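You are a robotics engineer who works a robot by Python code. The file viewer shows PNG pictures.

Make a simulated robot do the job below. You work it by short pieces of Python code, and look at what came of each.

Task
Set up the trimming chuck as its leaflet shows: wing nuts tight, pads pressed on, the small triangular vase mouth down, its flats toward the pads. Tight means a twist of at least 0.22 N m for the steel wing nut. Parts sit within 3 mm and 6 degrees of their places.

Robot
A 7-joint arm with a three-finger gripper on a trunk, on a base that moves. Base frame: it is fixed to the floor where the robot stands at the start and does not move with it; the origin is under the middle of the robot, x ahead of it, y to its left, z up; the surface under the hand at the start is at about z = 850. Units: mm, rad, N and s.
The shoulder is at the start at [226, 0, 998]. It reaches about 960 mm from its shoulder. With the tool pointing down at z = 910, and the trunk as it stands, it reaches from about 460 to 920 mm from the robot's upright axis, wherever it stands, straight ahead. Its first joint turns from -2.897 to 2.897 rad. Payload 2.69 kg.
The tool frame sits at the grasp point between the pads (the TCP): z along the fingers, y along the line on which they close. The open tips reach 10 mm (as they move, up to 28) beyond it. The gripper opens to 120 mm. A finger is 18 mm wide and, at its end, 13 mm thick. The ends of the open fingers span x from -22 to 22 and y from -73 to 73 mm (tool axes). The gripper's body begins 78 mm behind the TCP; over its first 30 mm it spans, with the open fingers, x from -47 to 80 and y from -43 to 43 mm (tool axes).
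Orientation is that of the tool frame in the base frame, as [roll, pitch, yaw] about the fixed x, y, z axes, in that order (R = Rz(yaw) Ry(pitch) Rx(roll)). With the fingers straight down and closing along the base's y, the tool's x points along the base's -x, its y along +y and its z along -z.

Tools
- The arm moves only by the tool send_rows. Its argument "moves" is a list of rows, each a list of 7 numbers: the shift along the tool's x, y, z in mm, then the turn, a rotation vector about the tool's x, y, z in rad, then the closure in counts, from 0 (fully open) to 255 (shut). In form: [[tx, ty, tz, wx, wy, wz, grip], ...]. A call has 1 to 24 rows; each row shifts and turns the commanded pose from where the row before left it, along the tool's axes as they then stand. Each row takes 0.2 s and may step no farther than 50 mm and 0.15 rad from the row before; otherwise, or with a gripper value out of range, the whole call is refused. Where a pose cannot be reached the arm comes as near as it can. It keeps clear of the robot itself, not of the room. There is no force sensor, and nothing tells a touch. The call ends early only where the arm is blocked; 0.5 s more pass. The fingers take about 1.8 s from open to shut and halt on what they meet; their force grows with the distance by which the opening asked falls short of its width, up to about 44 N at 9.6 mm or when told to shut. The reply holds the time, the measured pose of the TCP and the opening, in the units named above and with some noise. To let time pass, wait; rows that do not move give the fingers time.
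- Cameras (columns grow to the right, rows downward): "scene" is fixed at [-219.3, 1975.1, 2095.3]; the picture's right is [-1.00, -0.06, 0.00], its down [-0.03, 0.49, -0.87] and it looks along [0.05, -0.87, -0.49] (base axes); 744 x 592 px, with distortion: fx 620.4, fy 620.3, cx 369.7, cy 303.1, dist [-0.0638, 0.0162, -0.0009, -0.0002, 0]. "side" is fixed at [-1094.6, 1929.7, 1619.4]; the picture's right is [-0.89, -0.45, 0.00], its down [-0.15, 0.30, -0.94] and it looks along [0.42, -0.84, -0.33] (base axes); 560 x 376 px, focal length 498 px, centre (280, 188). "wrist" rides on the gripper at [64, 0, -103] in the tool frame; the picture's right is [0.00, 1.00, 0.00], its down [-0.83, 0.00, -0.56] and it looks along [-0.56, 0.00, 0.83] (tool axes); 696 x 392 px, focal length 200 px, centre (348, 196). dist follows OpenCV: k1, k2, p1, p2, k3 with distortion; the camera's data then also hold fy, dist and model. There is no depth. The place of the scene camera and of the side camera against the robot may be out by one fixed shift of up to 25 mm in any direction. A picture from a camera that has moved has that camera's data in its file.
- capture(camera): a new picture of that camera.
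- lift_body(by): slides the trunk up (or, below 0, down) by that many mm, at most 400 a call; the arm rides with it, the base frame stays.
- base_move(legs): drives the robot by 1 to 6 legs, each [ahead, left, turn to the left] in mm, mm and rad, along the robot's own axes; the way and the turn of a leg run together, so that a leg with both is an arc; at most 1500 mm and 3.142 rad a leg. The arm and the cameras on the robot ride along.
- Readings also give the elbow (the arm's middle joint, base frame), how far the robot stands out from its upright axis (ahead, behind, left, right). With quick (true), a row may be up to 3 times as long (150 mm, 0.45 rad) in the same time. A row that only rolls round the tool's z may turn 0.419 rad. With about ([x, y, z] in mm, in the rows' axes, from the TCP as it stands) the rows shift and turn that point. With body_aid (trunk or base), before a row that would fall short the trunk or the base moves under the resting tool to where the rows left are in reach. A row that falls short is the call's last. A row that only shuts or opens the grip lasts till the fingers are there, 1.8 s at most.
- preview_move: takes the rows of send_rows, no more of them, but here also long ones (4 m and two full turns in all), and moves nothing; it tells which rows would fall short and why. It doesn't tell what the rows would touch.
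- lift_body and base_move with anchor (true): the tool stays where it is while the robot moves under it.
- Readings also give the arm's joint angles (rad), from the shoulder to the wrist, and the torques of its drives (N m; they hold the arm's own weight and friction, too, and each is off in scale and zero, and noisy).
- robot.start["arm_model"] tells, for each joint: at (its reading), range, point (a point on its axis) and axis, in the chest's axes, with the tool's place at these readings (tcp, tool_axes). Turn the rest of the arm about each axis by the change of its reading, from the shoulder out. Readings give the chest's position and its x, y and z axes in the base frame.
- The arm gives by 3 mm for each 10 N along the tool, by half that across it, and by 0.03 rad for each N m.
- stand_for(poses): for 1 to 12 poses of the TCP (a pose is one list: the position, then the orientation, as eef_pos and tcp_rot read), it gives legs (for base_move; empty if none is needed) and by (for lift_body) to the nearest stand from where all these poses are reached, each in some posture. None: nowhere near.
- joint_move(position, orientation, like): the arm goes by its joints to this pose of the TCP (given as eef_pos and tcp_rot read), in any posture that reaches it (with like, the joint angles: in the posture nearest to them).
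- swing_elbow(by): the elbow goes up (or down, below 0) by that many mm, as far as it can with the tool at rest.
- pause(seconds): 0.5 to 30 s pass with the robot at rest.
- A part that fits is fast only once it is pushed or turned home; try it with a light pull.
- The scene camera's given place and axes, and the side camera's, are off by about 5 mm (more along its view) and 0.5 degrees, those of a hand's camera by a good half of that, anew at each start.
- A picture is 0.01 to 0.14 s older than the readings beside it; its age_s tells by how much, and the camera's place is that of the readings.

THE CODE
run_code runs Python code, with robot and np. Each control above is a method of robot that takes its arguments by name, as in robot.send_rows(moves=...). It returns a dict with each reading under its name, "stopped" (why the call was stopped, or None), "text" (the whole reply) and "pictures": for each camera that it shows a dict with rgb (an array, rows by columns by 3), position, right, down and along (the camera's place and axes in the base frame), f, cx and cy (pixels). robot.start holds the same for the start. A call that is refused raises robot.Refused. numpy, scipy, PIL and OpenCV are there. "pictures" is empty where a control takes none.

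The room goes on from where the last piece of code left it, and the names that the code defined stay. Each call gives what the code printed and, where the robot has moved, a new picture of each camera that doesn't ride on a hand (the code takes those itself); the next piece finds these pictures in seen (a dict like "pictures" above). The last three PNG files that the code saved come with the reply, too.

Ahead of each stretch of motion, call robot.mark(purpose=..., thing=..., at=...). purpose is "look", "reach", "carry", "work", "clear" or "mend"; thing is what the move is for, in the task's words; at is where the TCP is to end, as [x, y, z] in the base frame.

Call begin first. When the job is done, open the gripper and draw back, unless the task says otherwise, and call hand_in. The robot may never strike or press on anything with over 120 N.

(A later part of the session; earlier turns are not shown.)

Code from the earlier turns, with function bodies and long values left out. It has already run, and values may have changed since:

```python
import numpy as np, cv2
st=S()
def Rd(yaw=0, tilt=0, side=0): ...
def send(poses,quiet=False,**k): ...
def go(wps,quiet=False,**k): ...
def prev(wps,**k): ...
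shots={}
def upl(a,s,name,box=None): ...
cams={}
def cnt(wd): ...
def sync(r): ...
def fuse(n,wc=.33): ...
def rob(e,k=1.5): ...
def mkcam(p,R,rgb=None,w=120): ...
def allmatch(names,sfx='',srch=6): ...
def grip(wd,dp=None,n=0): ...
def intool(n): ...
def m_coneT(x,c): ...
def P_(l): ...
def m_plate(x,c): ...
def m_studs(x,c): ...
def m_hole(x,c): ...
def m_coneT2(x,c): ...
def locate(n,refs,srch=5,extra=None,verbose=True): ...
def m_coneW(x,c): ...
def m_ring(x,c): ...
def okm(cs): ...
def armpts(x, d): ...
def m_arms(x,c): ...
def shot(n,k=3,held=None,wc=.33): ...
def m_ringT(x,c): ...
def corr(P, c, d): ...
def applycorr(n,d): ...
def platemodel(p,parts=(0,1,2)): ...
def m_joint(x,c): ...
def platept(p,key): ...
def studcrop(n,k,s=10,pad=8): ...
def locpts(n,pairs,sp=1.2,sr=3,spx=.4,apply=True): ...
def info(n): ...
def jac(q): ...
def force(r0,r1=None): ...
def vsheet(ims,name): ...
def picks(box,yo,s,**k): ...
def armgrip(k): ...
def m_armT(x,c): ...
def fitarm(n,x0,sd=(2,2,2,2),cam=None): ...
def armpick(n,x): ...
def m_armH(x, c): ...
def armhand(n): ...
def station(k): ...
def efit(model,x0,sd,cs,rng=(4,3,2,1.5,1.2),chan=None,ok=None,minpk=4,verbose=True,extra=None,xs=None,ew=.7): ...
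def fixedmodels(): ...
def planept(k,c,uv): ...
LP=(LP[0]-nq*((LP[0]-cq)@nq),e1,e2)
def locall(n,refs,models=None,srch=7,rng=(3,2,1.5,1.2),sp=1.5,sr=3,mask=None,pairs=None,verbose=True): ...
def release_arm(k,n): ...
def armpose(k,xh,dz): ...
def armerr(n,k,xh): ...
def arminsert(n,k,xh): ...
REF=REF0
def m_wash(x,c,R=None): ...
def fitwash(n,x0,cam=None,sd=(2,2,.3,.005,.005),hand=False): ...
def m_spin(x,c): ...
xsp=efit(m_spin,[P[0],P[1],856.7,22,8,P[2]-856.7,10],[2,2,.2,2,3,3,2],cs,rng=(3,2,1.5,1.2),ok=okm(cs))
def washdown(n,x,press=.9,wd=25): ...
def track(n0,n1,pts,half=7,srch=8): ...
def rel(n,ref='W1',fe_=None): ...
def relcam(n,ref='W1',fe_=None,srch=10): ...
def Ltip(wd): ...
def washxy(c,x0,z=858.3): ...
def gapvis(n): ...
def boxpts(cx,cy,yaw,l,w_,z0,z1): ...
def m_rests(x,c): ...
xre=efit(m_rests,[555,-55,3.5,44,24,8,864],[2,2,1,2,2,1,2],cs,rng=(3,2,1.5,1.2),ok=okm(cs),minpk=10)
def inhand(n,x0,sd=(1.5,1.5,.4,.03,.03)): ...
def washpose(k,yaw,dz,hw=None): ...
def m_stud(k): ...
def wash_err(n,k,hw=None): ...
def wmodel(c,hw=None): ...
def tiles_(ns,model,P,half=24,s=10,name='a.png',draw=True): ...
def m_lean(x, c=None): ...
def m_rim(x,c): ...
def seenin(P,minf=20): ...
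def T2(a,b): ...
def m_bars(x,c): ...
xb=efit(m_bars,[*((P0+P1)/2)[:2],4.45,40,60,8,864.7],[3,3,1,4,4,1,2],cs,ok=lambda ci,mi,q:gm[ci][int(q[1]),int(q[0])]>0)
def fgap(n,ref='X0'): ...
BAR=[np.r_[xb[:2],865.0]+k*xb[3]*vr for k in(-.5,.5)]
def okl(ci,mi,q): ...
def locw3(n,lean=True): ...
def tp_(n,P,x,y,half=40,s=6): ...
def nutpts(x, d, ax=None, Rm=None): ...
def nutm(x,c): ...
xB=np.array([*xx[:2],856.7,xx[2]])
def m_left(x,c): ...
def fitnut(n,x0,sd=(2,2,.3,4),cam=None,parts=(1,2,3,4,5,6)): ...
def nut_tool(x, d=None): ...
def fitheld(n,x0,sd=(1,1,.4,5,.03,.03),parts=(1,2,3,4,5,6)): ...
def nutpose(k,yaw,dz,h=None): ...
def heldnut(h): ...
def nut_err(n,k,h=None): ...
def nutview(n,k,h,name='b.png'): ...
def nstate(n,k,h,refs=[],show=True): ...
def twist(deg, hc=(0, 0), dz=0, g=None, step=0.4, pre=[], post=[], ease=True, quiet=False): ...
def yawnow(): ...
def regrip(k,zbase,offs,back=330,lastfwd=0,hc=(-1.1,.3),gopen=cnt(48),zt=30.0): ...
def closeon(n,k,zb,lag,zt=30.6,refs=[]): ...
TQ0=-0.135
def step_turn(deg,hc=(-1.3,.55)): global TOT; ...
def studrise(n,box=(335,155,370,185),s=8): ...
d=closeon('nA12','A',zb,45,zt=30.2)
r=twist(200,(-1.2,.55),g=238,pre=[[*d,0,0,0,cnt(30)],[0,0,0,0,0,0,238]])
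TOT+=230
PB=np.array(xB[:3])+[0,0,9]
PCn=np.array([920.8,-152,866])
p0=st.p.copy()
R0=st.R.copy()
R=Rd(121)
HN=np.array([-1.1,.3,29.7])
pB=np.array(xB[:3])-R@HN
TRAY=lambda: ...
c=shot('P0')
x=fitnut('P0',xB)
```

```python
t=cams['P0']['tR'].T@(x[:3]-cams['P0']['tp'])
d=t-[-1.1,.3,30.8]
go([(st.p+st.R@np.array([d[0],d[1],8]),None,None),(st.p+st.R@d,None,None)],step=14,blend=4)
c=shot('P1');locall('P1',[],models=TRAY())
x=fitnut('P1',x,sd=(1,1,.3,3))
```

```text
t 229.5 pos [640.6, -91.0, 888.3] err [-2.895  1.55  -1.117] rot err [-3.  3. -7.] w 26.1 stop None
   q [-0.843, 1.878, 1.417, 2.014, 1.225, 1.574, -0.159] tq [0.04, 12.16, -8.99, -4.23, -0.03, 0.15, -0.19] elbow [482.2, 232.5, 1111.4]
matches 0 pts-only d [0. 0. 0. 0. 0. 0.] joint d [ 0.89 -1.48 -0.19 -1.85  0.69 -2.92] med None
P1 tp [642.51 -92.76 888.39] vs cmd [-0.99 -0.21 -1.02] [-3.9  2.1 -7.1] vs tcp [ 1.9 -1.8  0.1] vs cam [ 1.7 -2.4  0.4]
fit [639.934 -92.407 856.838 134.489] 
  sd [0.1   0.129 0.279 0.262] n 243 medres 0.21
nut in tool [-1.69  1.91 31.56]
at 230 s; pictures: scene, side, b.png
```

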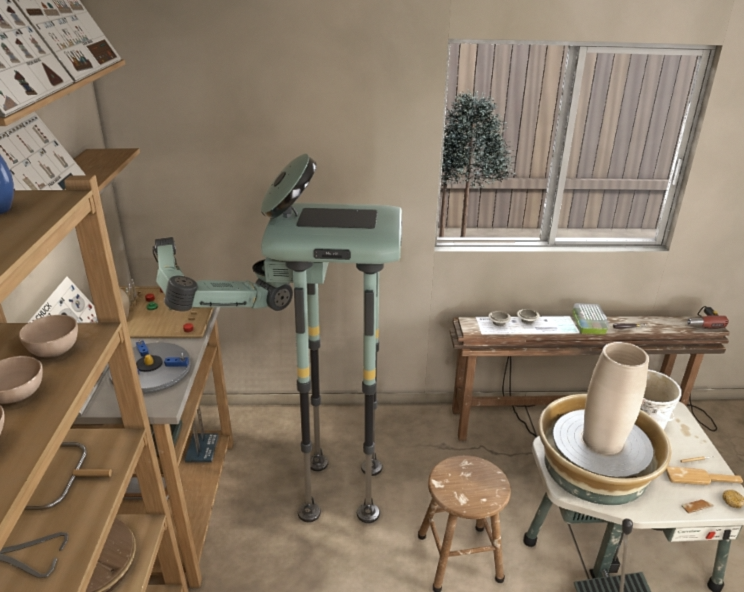

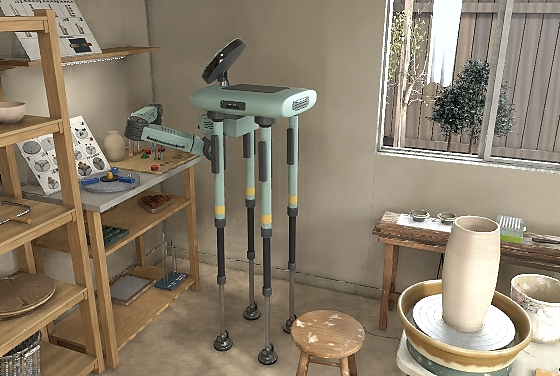

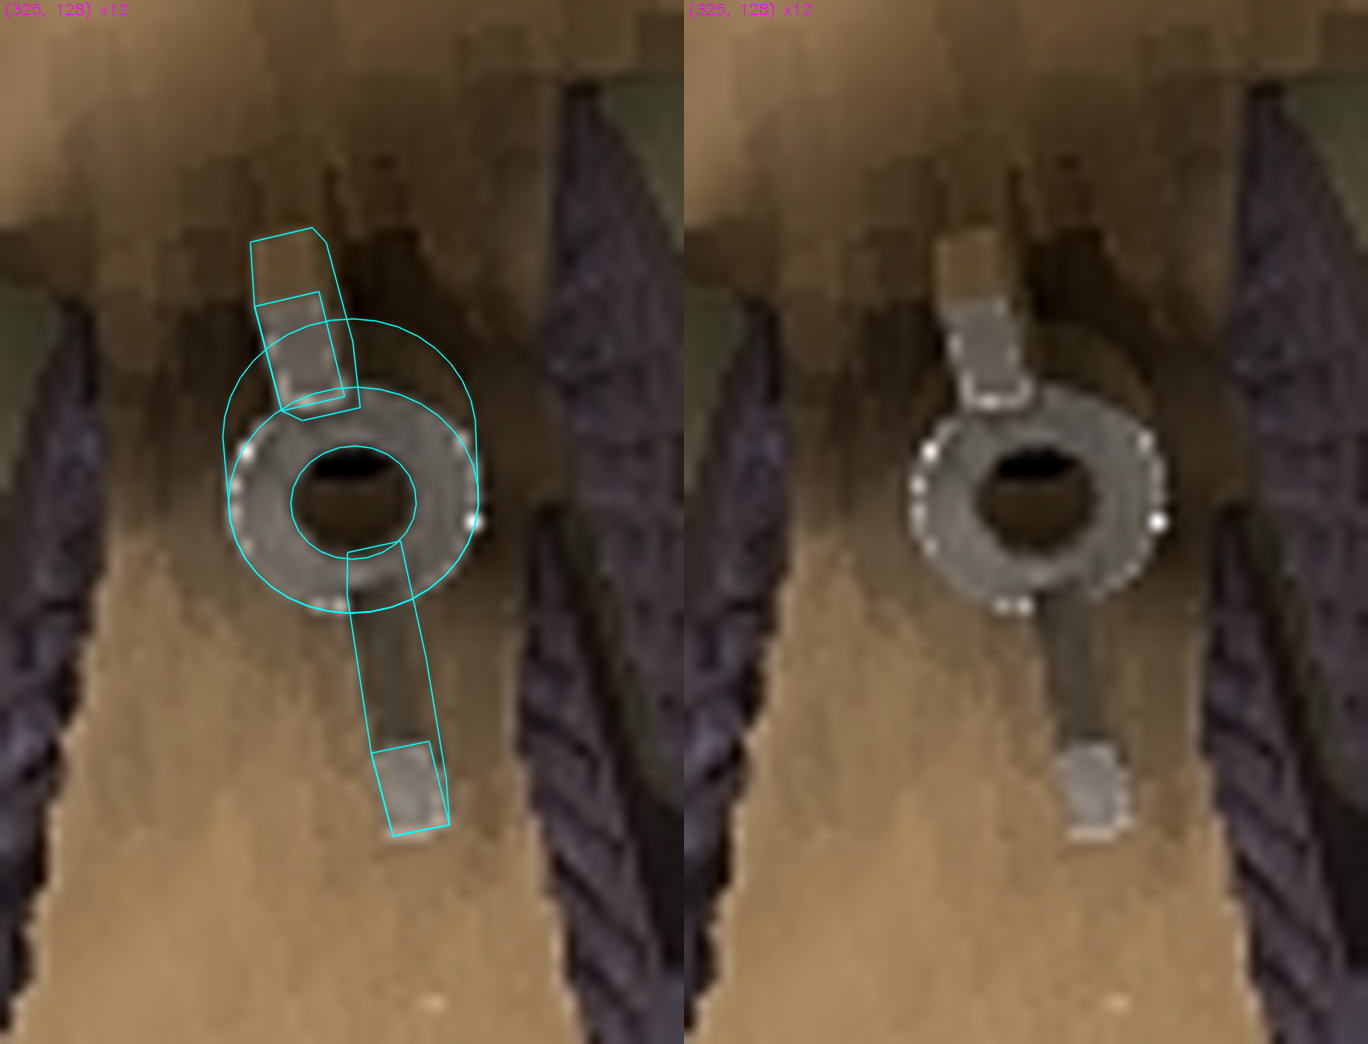

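```python
t=cams['P1']['tR'].T@(x[:3]-cams['P1']['tp'])
d=(t-[-1.1,.4,29.9])*[.8,.8,1]
q=st.p+st.R@d
send([(q,st.R,st.g),(q,st.R,238)])
c=shot('P2',held=heldnut([-1.1,.3,29.8,14,0,0]));locall('P2',[],models=TRAY())
print('floor in tool',c['tp'][2]-856.7)
hB=fitheld('P2',[-1.1,.3,c['tp'][2]-856.7,14,0,0])
R=Rd(322);p,_=nutpose('B',322,9,hB[:3])
prev([(st.p+[0,0,60],Rd(125),None),((st.p+p)/2*[1,1,0]+[0,0,965],Rd(222),None),(p+[0,0,22],R,None),(p,R,None)],rot=.145)
```

```text
t 230.4 pos [641.1, -90.4, 886.9] err [-1.116  2.371 -0.858] rot err [-2.  1. -7.] w 13.8 stop None
   q [-0.845, 1.876, 1.417, 2.019, 1.227, 1.571, -0.162] tq [0.59, 12.41, -9.41, -5.8, -0.1, 0.21, -0.09] elbow [480.2, 233.4, 1108.4]
matches 0 pts-only d [0. 0. 0. 0. 0. 0.] joint d [ 0.15 -1.84 -1.29  6.58 -8.48 -3.81] med None
P2 tp [641.22 -92.88 885.63] vs cmd [-1.   -0.11 -2.13] [ 5.5 -7.8 -7.8] vs tcp [ 0.1 -2.5 -1.3] vs cam [ 1.3 -2.9 -0.5]
floor in tool 28.932975556809538
fit [-0.721  0.329 29.039 13.612  0.023 -0.018] 
  sd [0.263 0.147 0.365 0.319 0.011 0.012] n 216 medres 0.28
every row is in reach
at 230 s; pictures: scene, side, a.png
```

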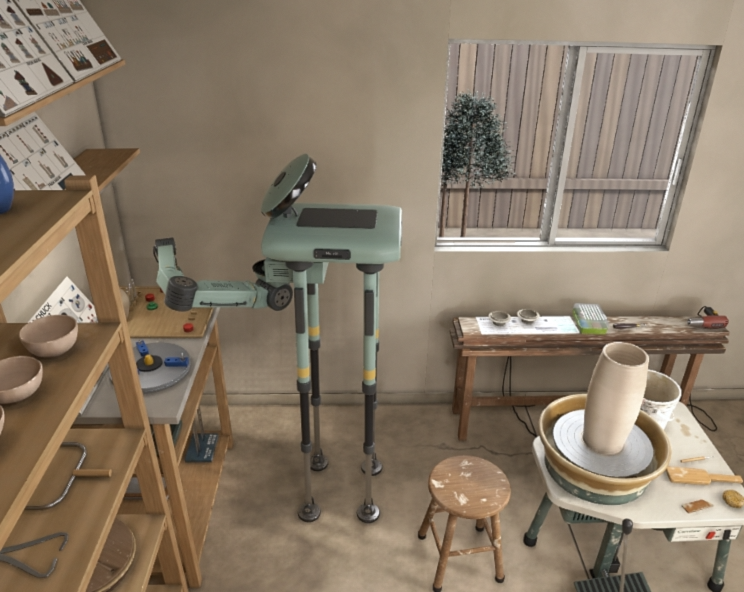

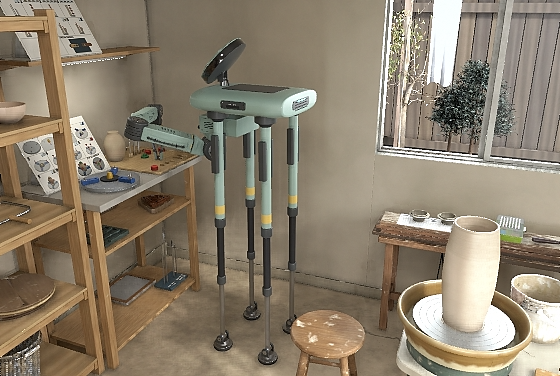

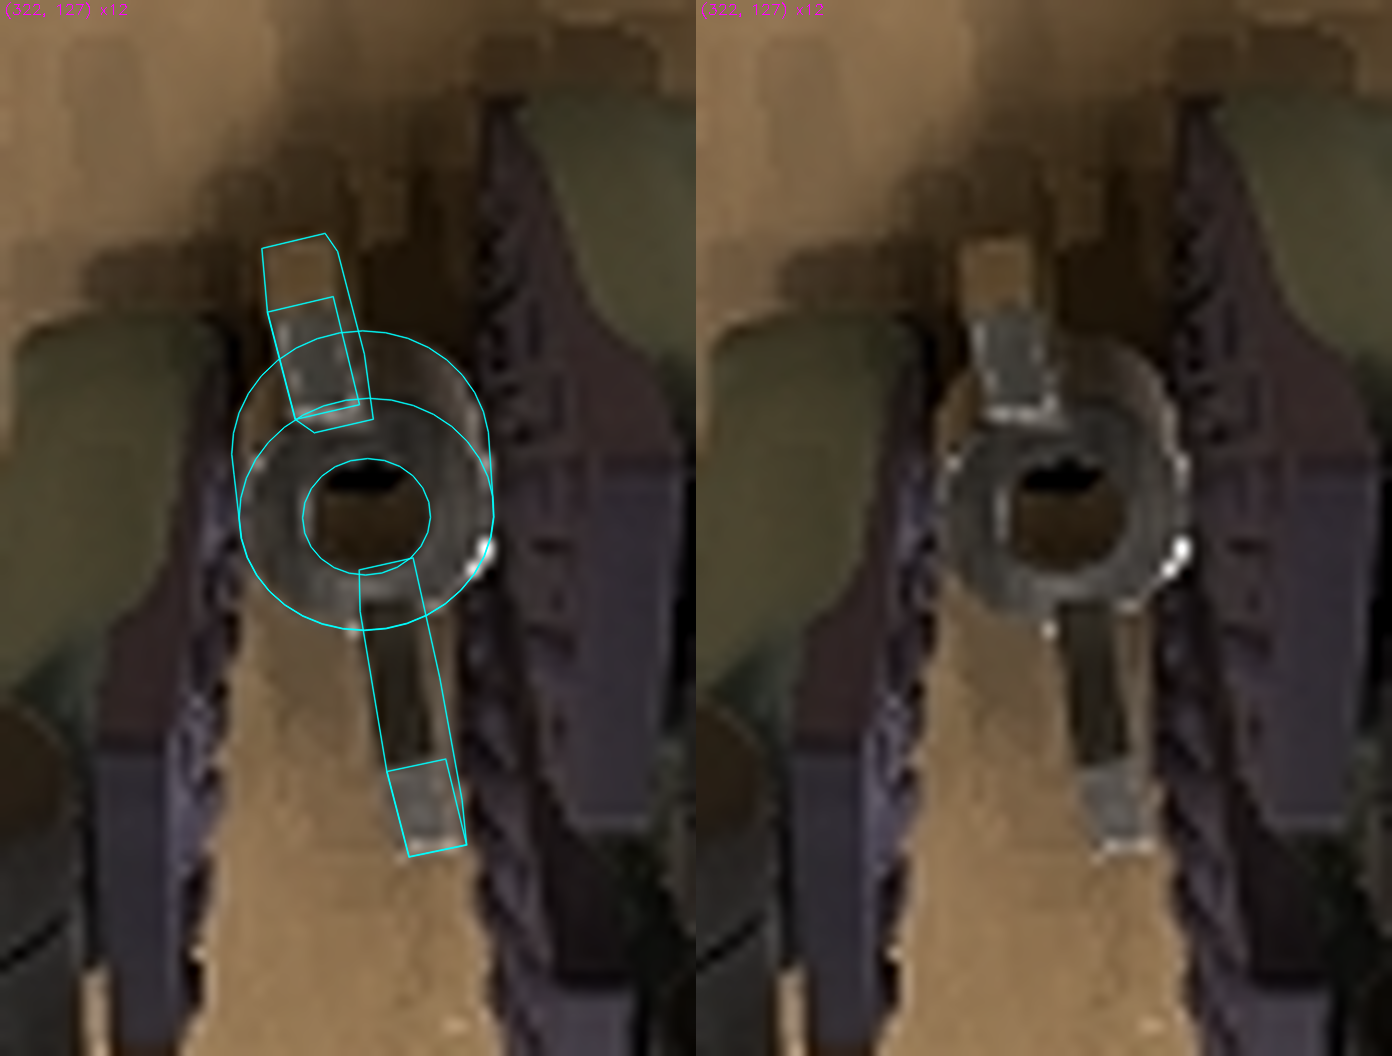

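```python
hB=np.array([-1.05,.3,29.7,13.6,0,0])
R=Rd(322);p,_=nutpose('B',322,7,hB[:3])
robot.mark(purpose='carry',thing='wing nut',at=[float(v) for v in p+[0,0,-13]])
go([(st.p+[0,0,50],Rd(130),None),((st.p+p)/2*[1,1,0]+[0,0,962],Rd(222),None),(p+[0,0,20],Rd(318),None),(p,R,None)],rot=.145,blend=20)
hB2,e=nstate('P3','B',hB,refs=REF)
upl(shots['P3']['rgb'],2.5,'c.png')
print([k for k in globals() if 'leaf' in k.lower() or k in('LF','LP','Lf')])
```

```text
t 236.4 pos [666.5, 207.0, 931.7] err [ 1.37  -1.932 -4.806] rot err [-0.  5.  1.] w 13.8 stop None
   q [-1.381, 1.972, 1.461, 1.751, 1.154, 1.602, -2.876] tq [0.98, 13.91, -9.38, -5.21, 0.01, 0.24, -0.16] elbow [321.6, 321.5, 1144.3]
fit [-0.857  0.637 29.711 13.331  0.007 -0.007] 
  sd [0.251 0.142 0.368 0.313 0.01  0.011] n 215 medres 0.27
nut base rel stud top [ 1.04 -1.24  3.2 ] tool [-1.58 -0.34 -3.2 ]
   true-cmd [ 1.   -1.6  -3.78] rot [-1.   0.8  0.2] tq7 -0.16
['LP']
at 236 s; pictures: scene, side, a.png, b.png, c.png
```

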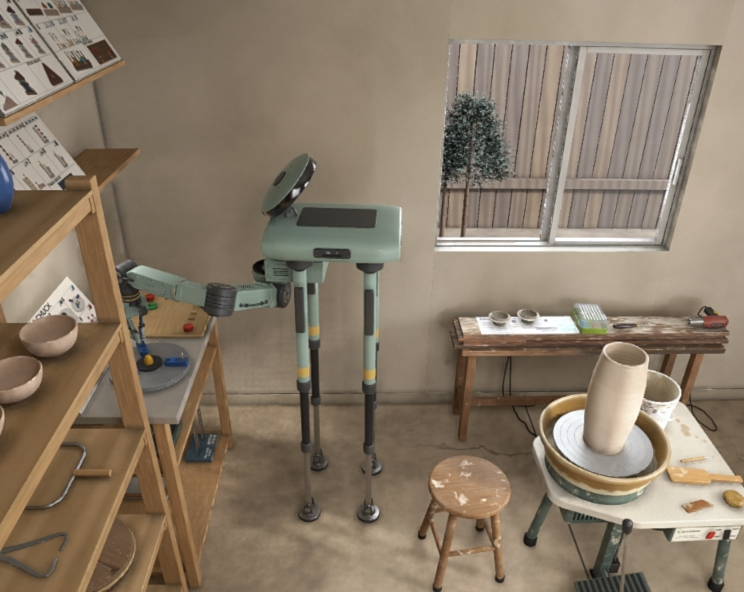

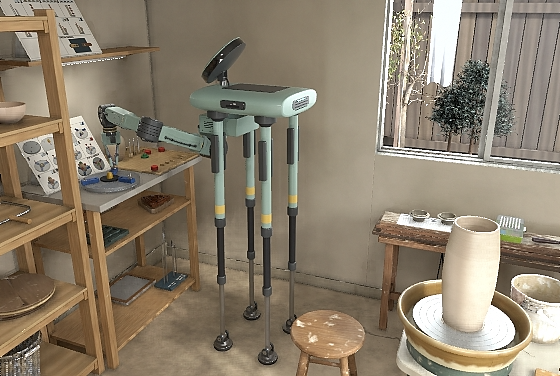

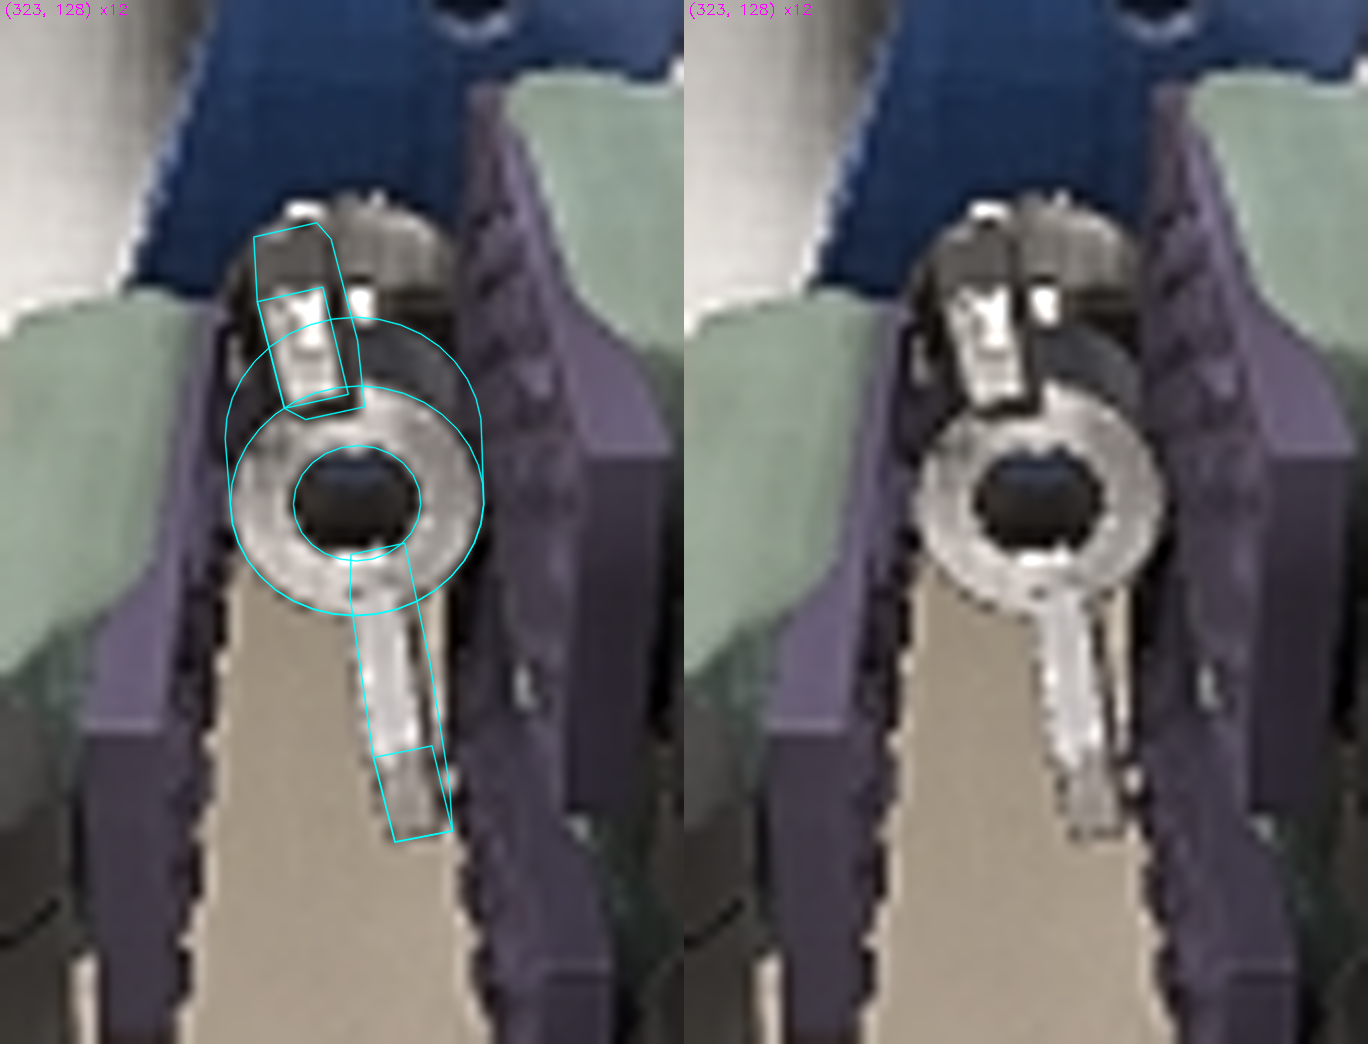

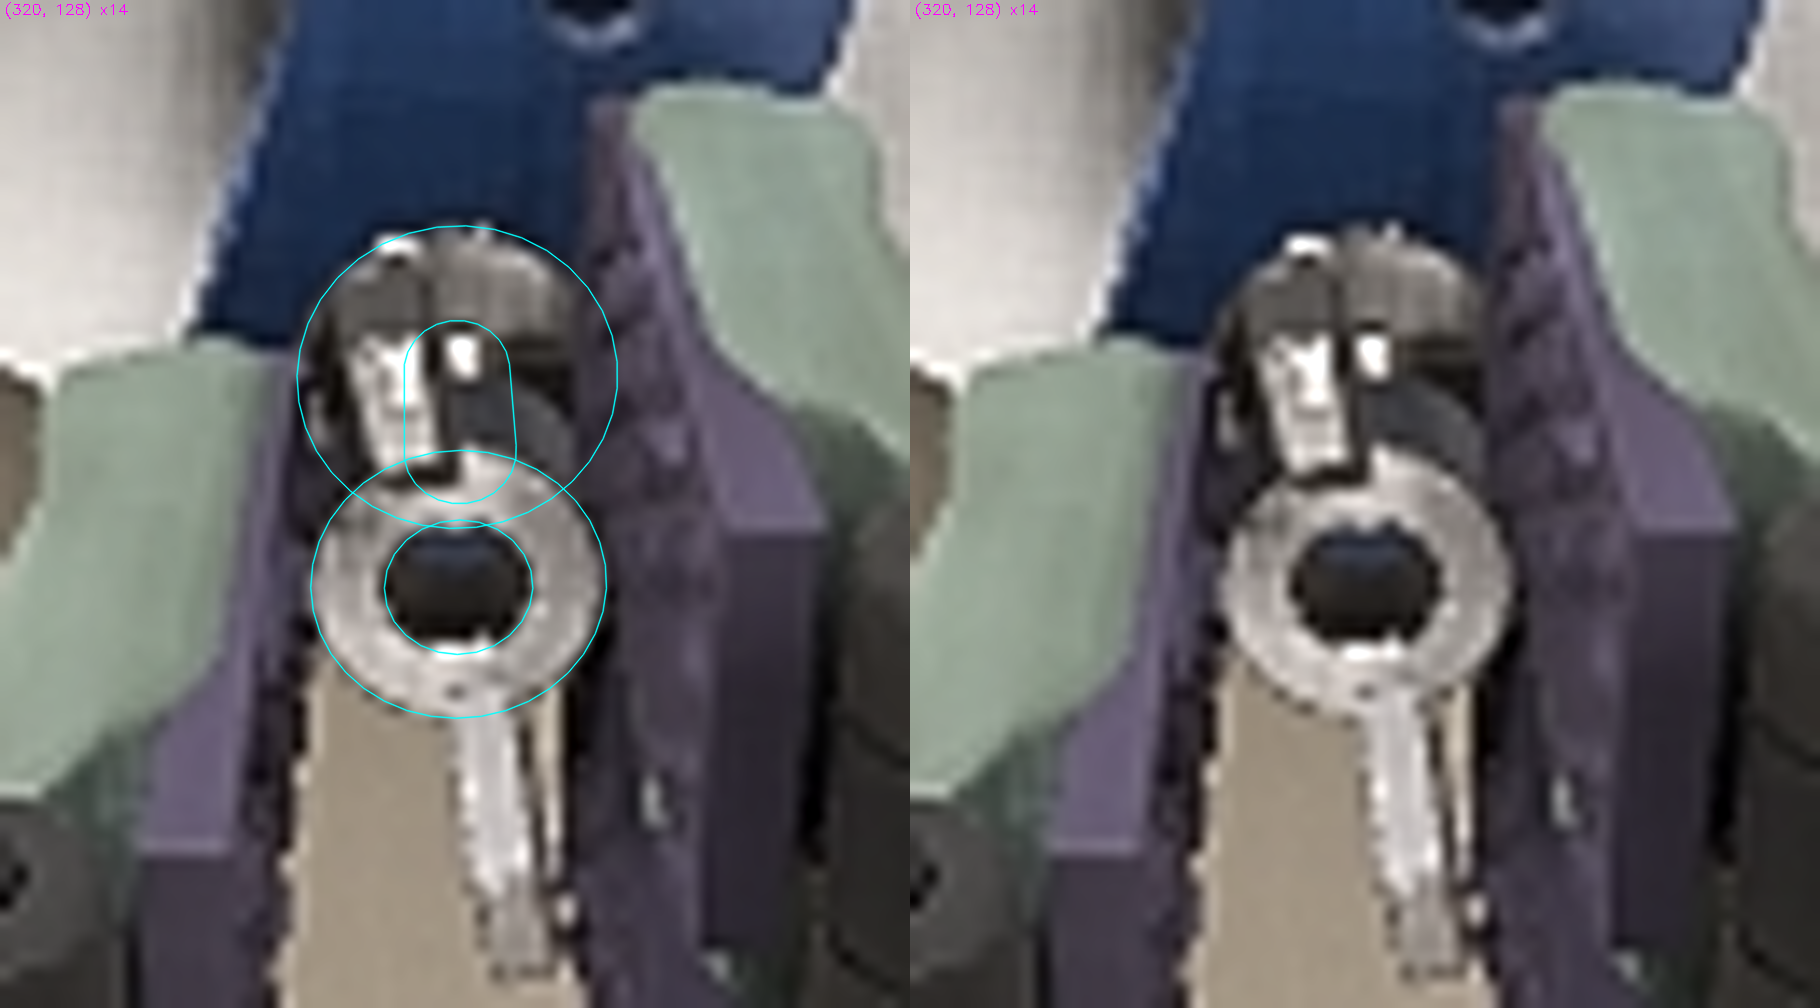

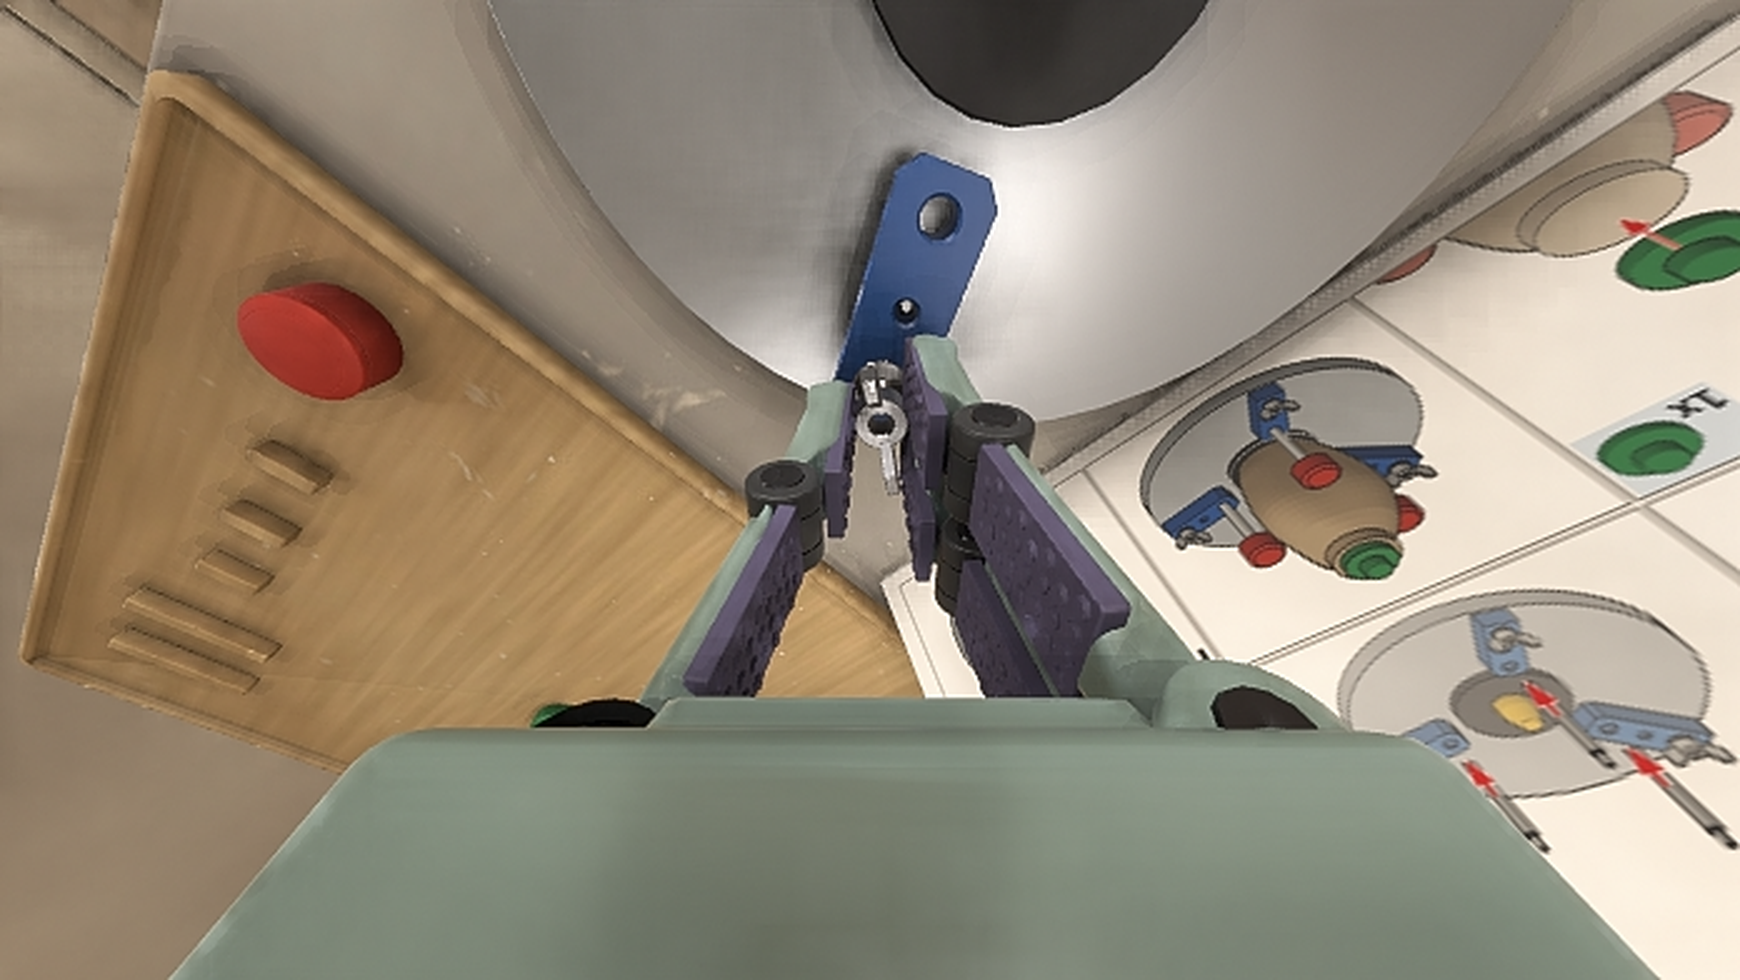

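```python
send([(st.p+[-.85*e[0],-.85*e[1],-2.2],st.R,st.g)])
hB2,e=nstate('P4','B',hB,refs=REF);print(LP)
```

```text
t 237.0 pos [664.0, 209.2, 931.8] err [-0.251 -0.786 -2.506] rot err [-1.  2. -1.] w 13.8 stop None
   q [-1.386, 1.97, 1.461, 1.752, 1.155, 1.6, -2.871] tq [0.6, 13.67, -9.32, -5.38, 0.01, 0.24, -0.04] elbow [319.4, 317.3, 1141.2]
fit [-0.892  0.425 29.743 12.321  0.015 -0.004] 
  sd [0.258 0.163 0.371 0.334 0.011 0.011] n 212 medres 0.29
nut base rel stud top [-0.03  0.38  1.67] tool [ 0.25  0.28 -1.67]
   true-cmd [ 0.89 -0.84 -3.09] rot [-1.  -0.3  2. ] tq7 -0.04
(array([757.013, 137.079, 846.776]), array([-0.077,  0.997,  0.001]), array([0.496, 0.038, 0.867]))
at 237 s; pictures: scene, side, a.png, b.png
```

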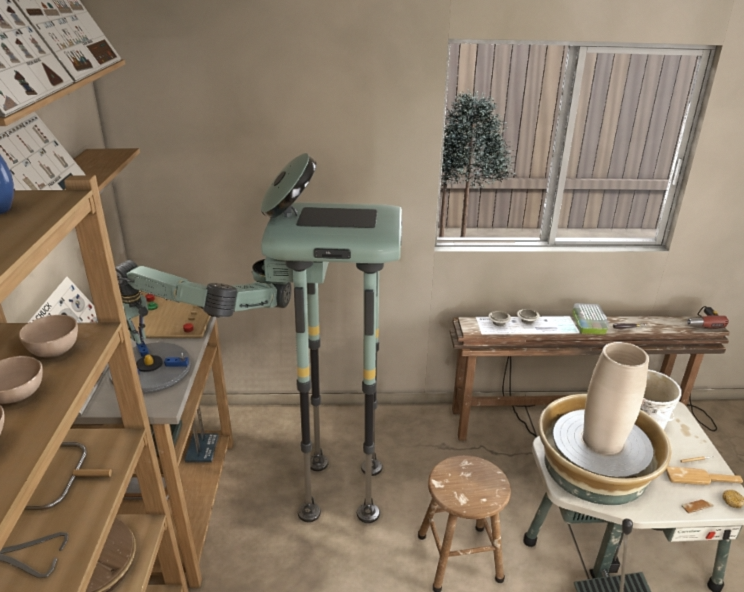

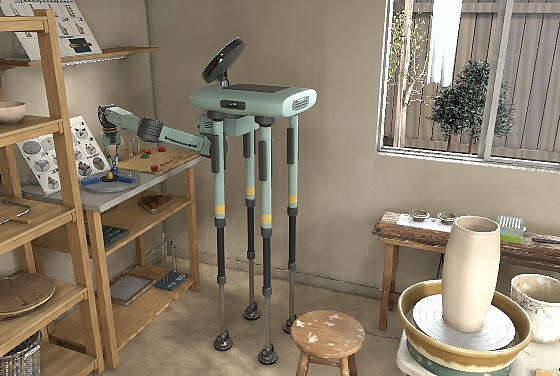

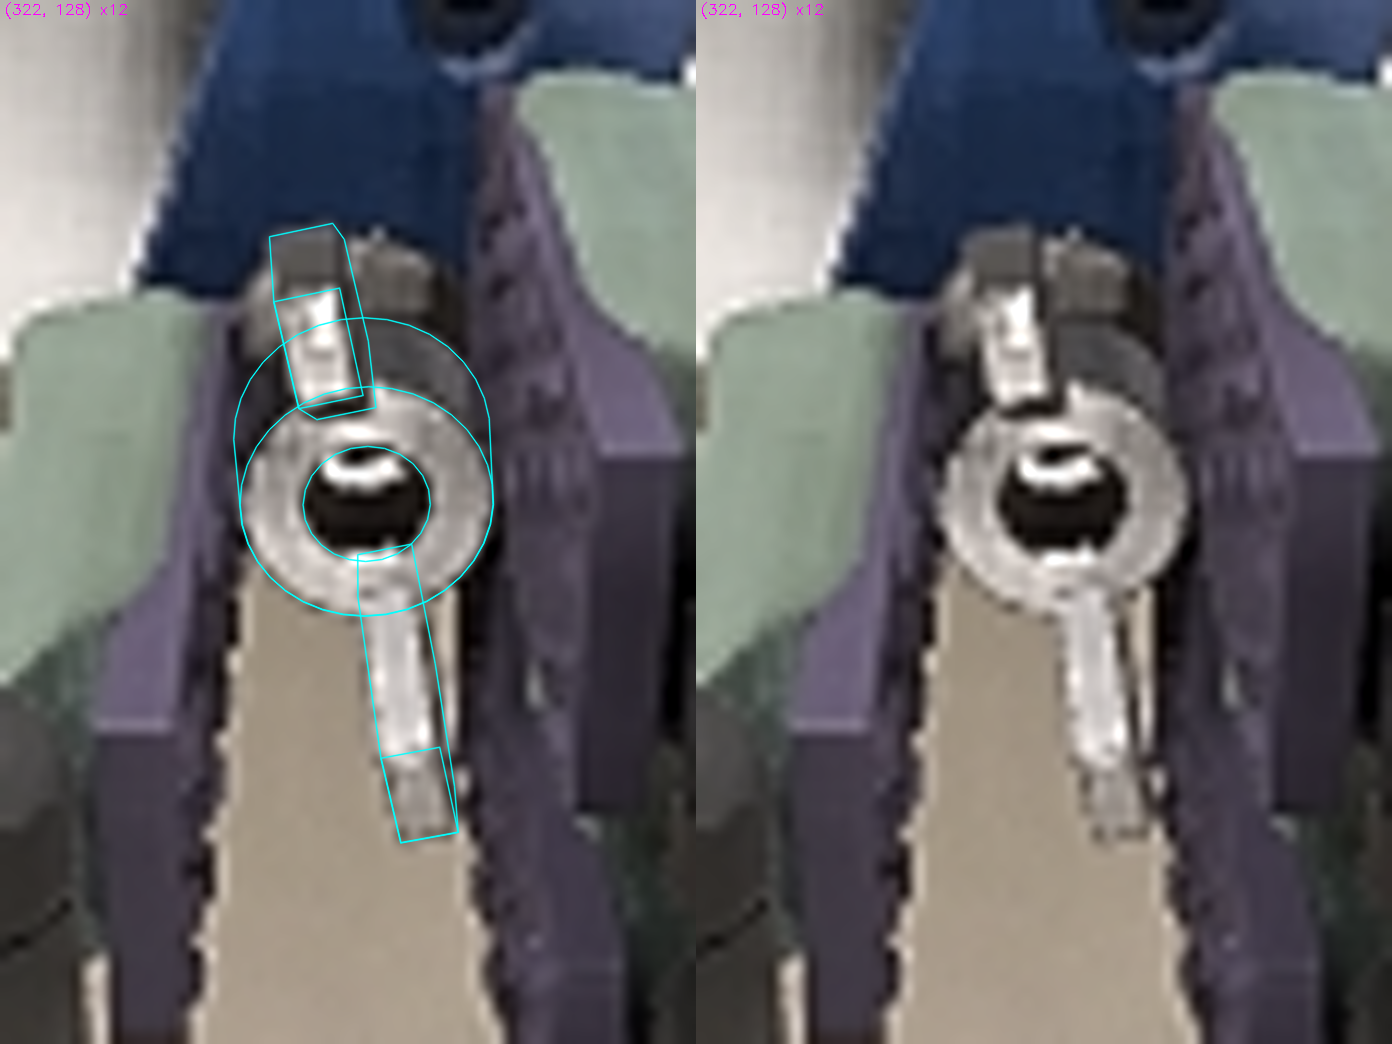

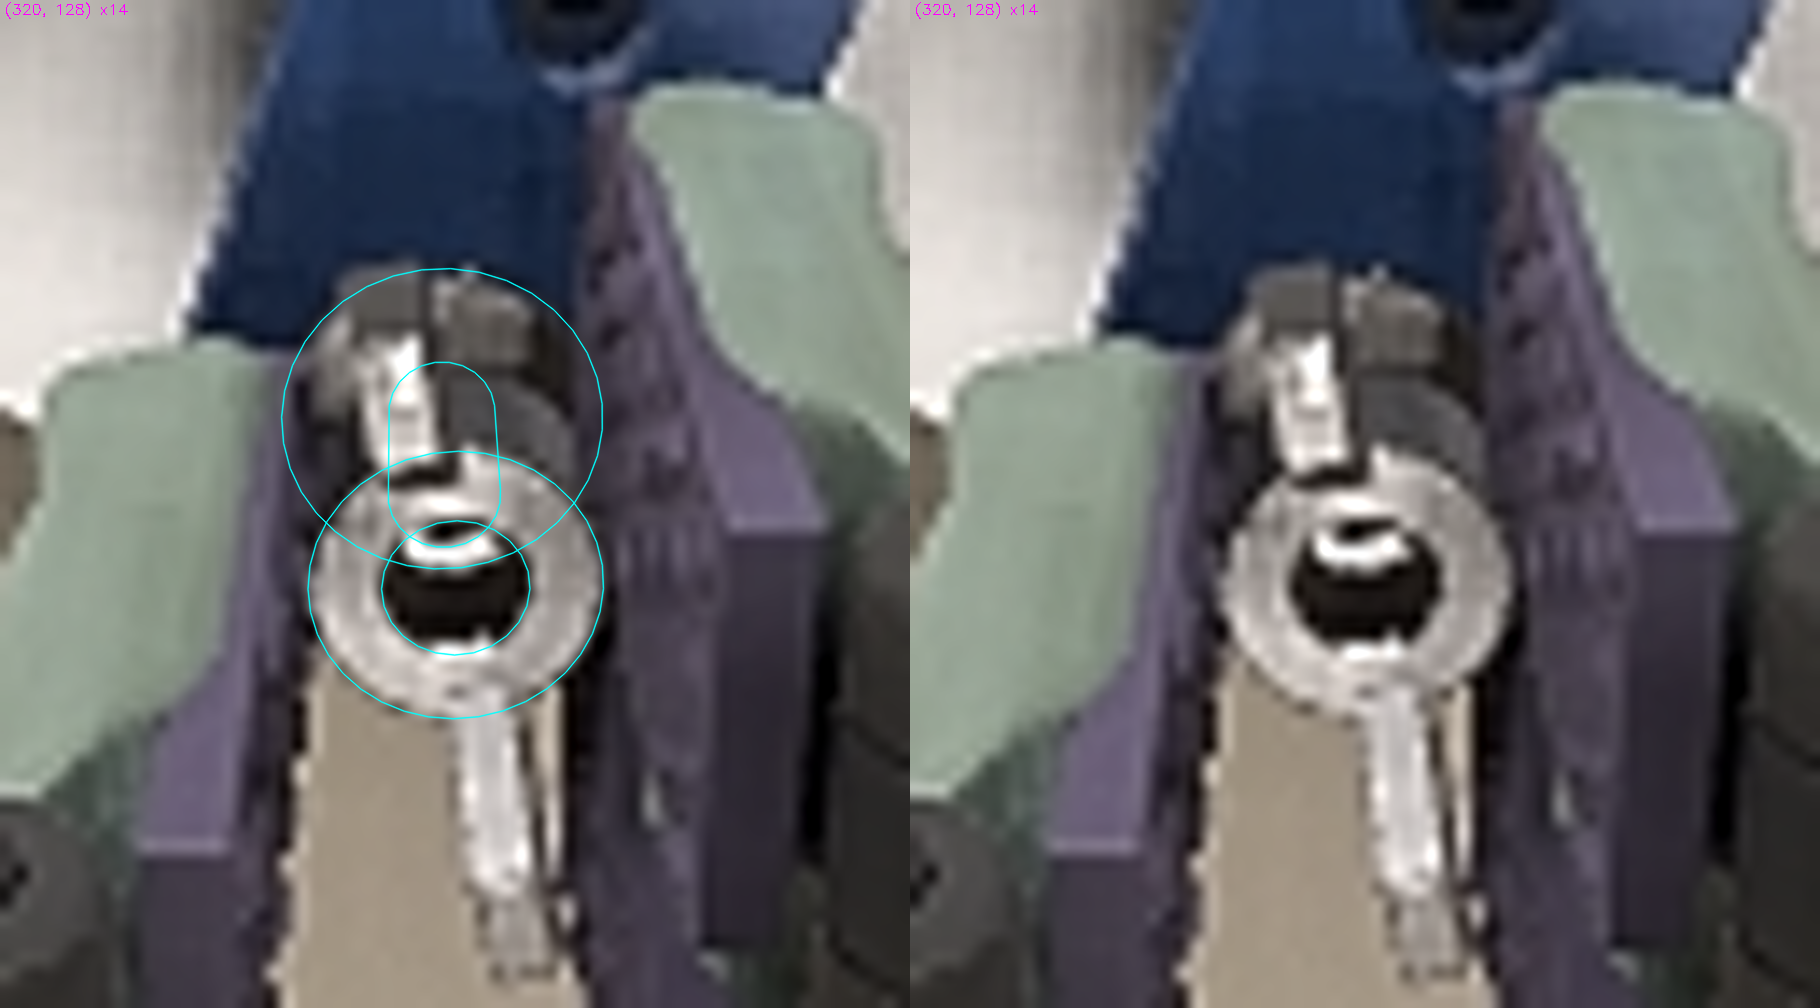

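```python
for n in ['N5','N6','N7','N8','N9','N10']: print(n,shots[n]['cp'].round(1),(cams[n]['tp']-shots[n]['cp']).round(2))
r0=st.last;p0=st.p.copy()
send([(p0+[0,-.25,-dz],st.R,st.g) for dz in (2.5,5.5,8.2)])
force(r0)
hB2,e=nstate('P5','B',hB,refs=REF);print(studrise('P5'))
```

```text
N5 [481.5 292.7 928.1] [1.27 1.18 0.84]
N6 [482.1 293.5 928.1] [ 0.95  1.01 -1.52]
N7 [482.3 293.7 924.6] [ 1.26  0.6  -1.08]
N8 [482.3 294.1 921.6] [ 1.37 -0.06  1.85]
N9 [484.  293.2 922.4] [0.94 1.54 0.33]
N10 [481.9 292.8 922.4] [ 2.16  1.07 -0.45]
t 238.0 pos [664.8, 208.8, 924.8] err [ 0.549 -0.936 -1.306] rot err [-5.  1. -4.] w 13.8 stop None
   q [-1.388, 1.962, 1.47, 1.761, 1.162, 1.59, -2.873] tq [-0.77, 14.25, -8.33, -6.33, 0.57, 0.68, -0.09] elbow [321.2, 318.0, 1137.8]
  force on hand [ 0.7 -3.1  0.2] dtq [-1.37  0.58  0.99 -0.95  0.56  0.44 -0.05]
fit [-0.815  0.471 29.793 13.396  0.021 -0.003] 
  sd [0.255 0.156 0.368 0.307 0.011 0.011] n 204 medres 0.26
nut base rel stud top [-0.12  0.1  -4.97] tool [0.18 0.01 4.97]
   true-cmd [ 0.76 -0.87 -1.48] rot [-3.6 -2.7  0.5] tq7 -0.09
[(np.uint64(5097), np.int64(1619), array([-1.81, -0.46]))]
at 238 s; pictures: scene, side, a.png, b.png
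```

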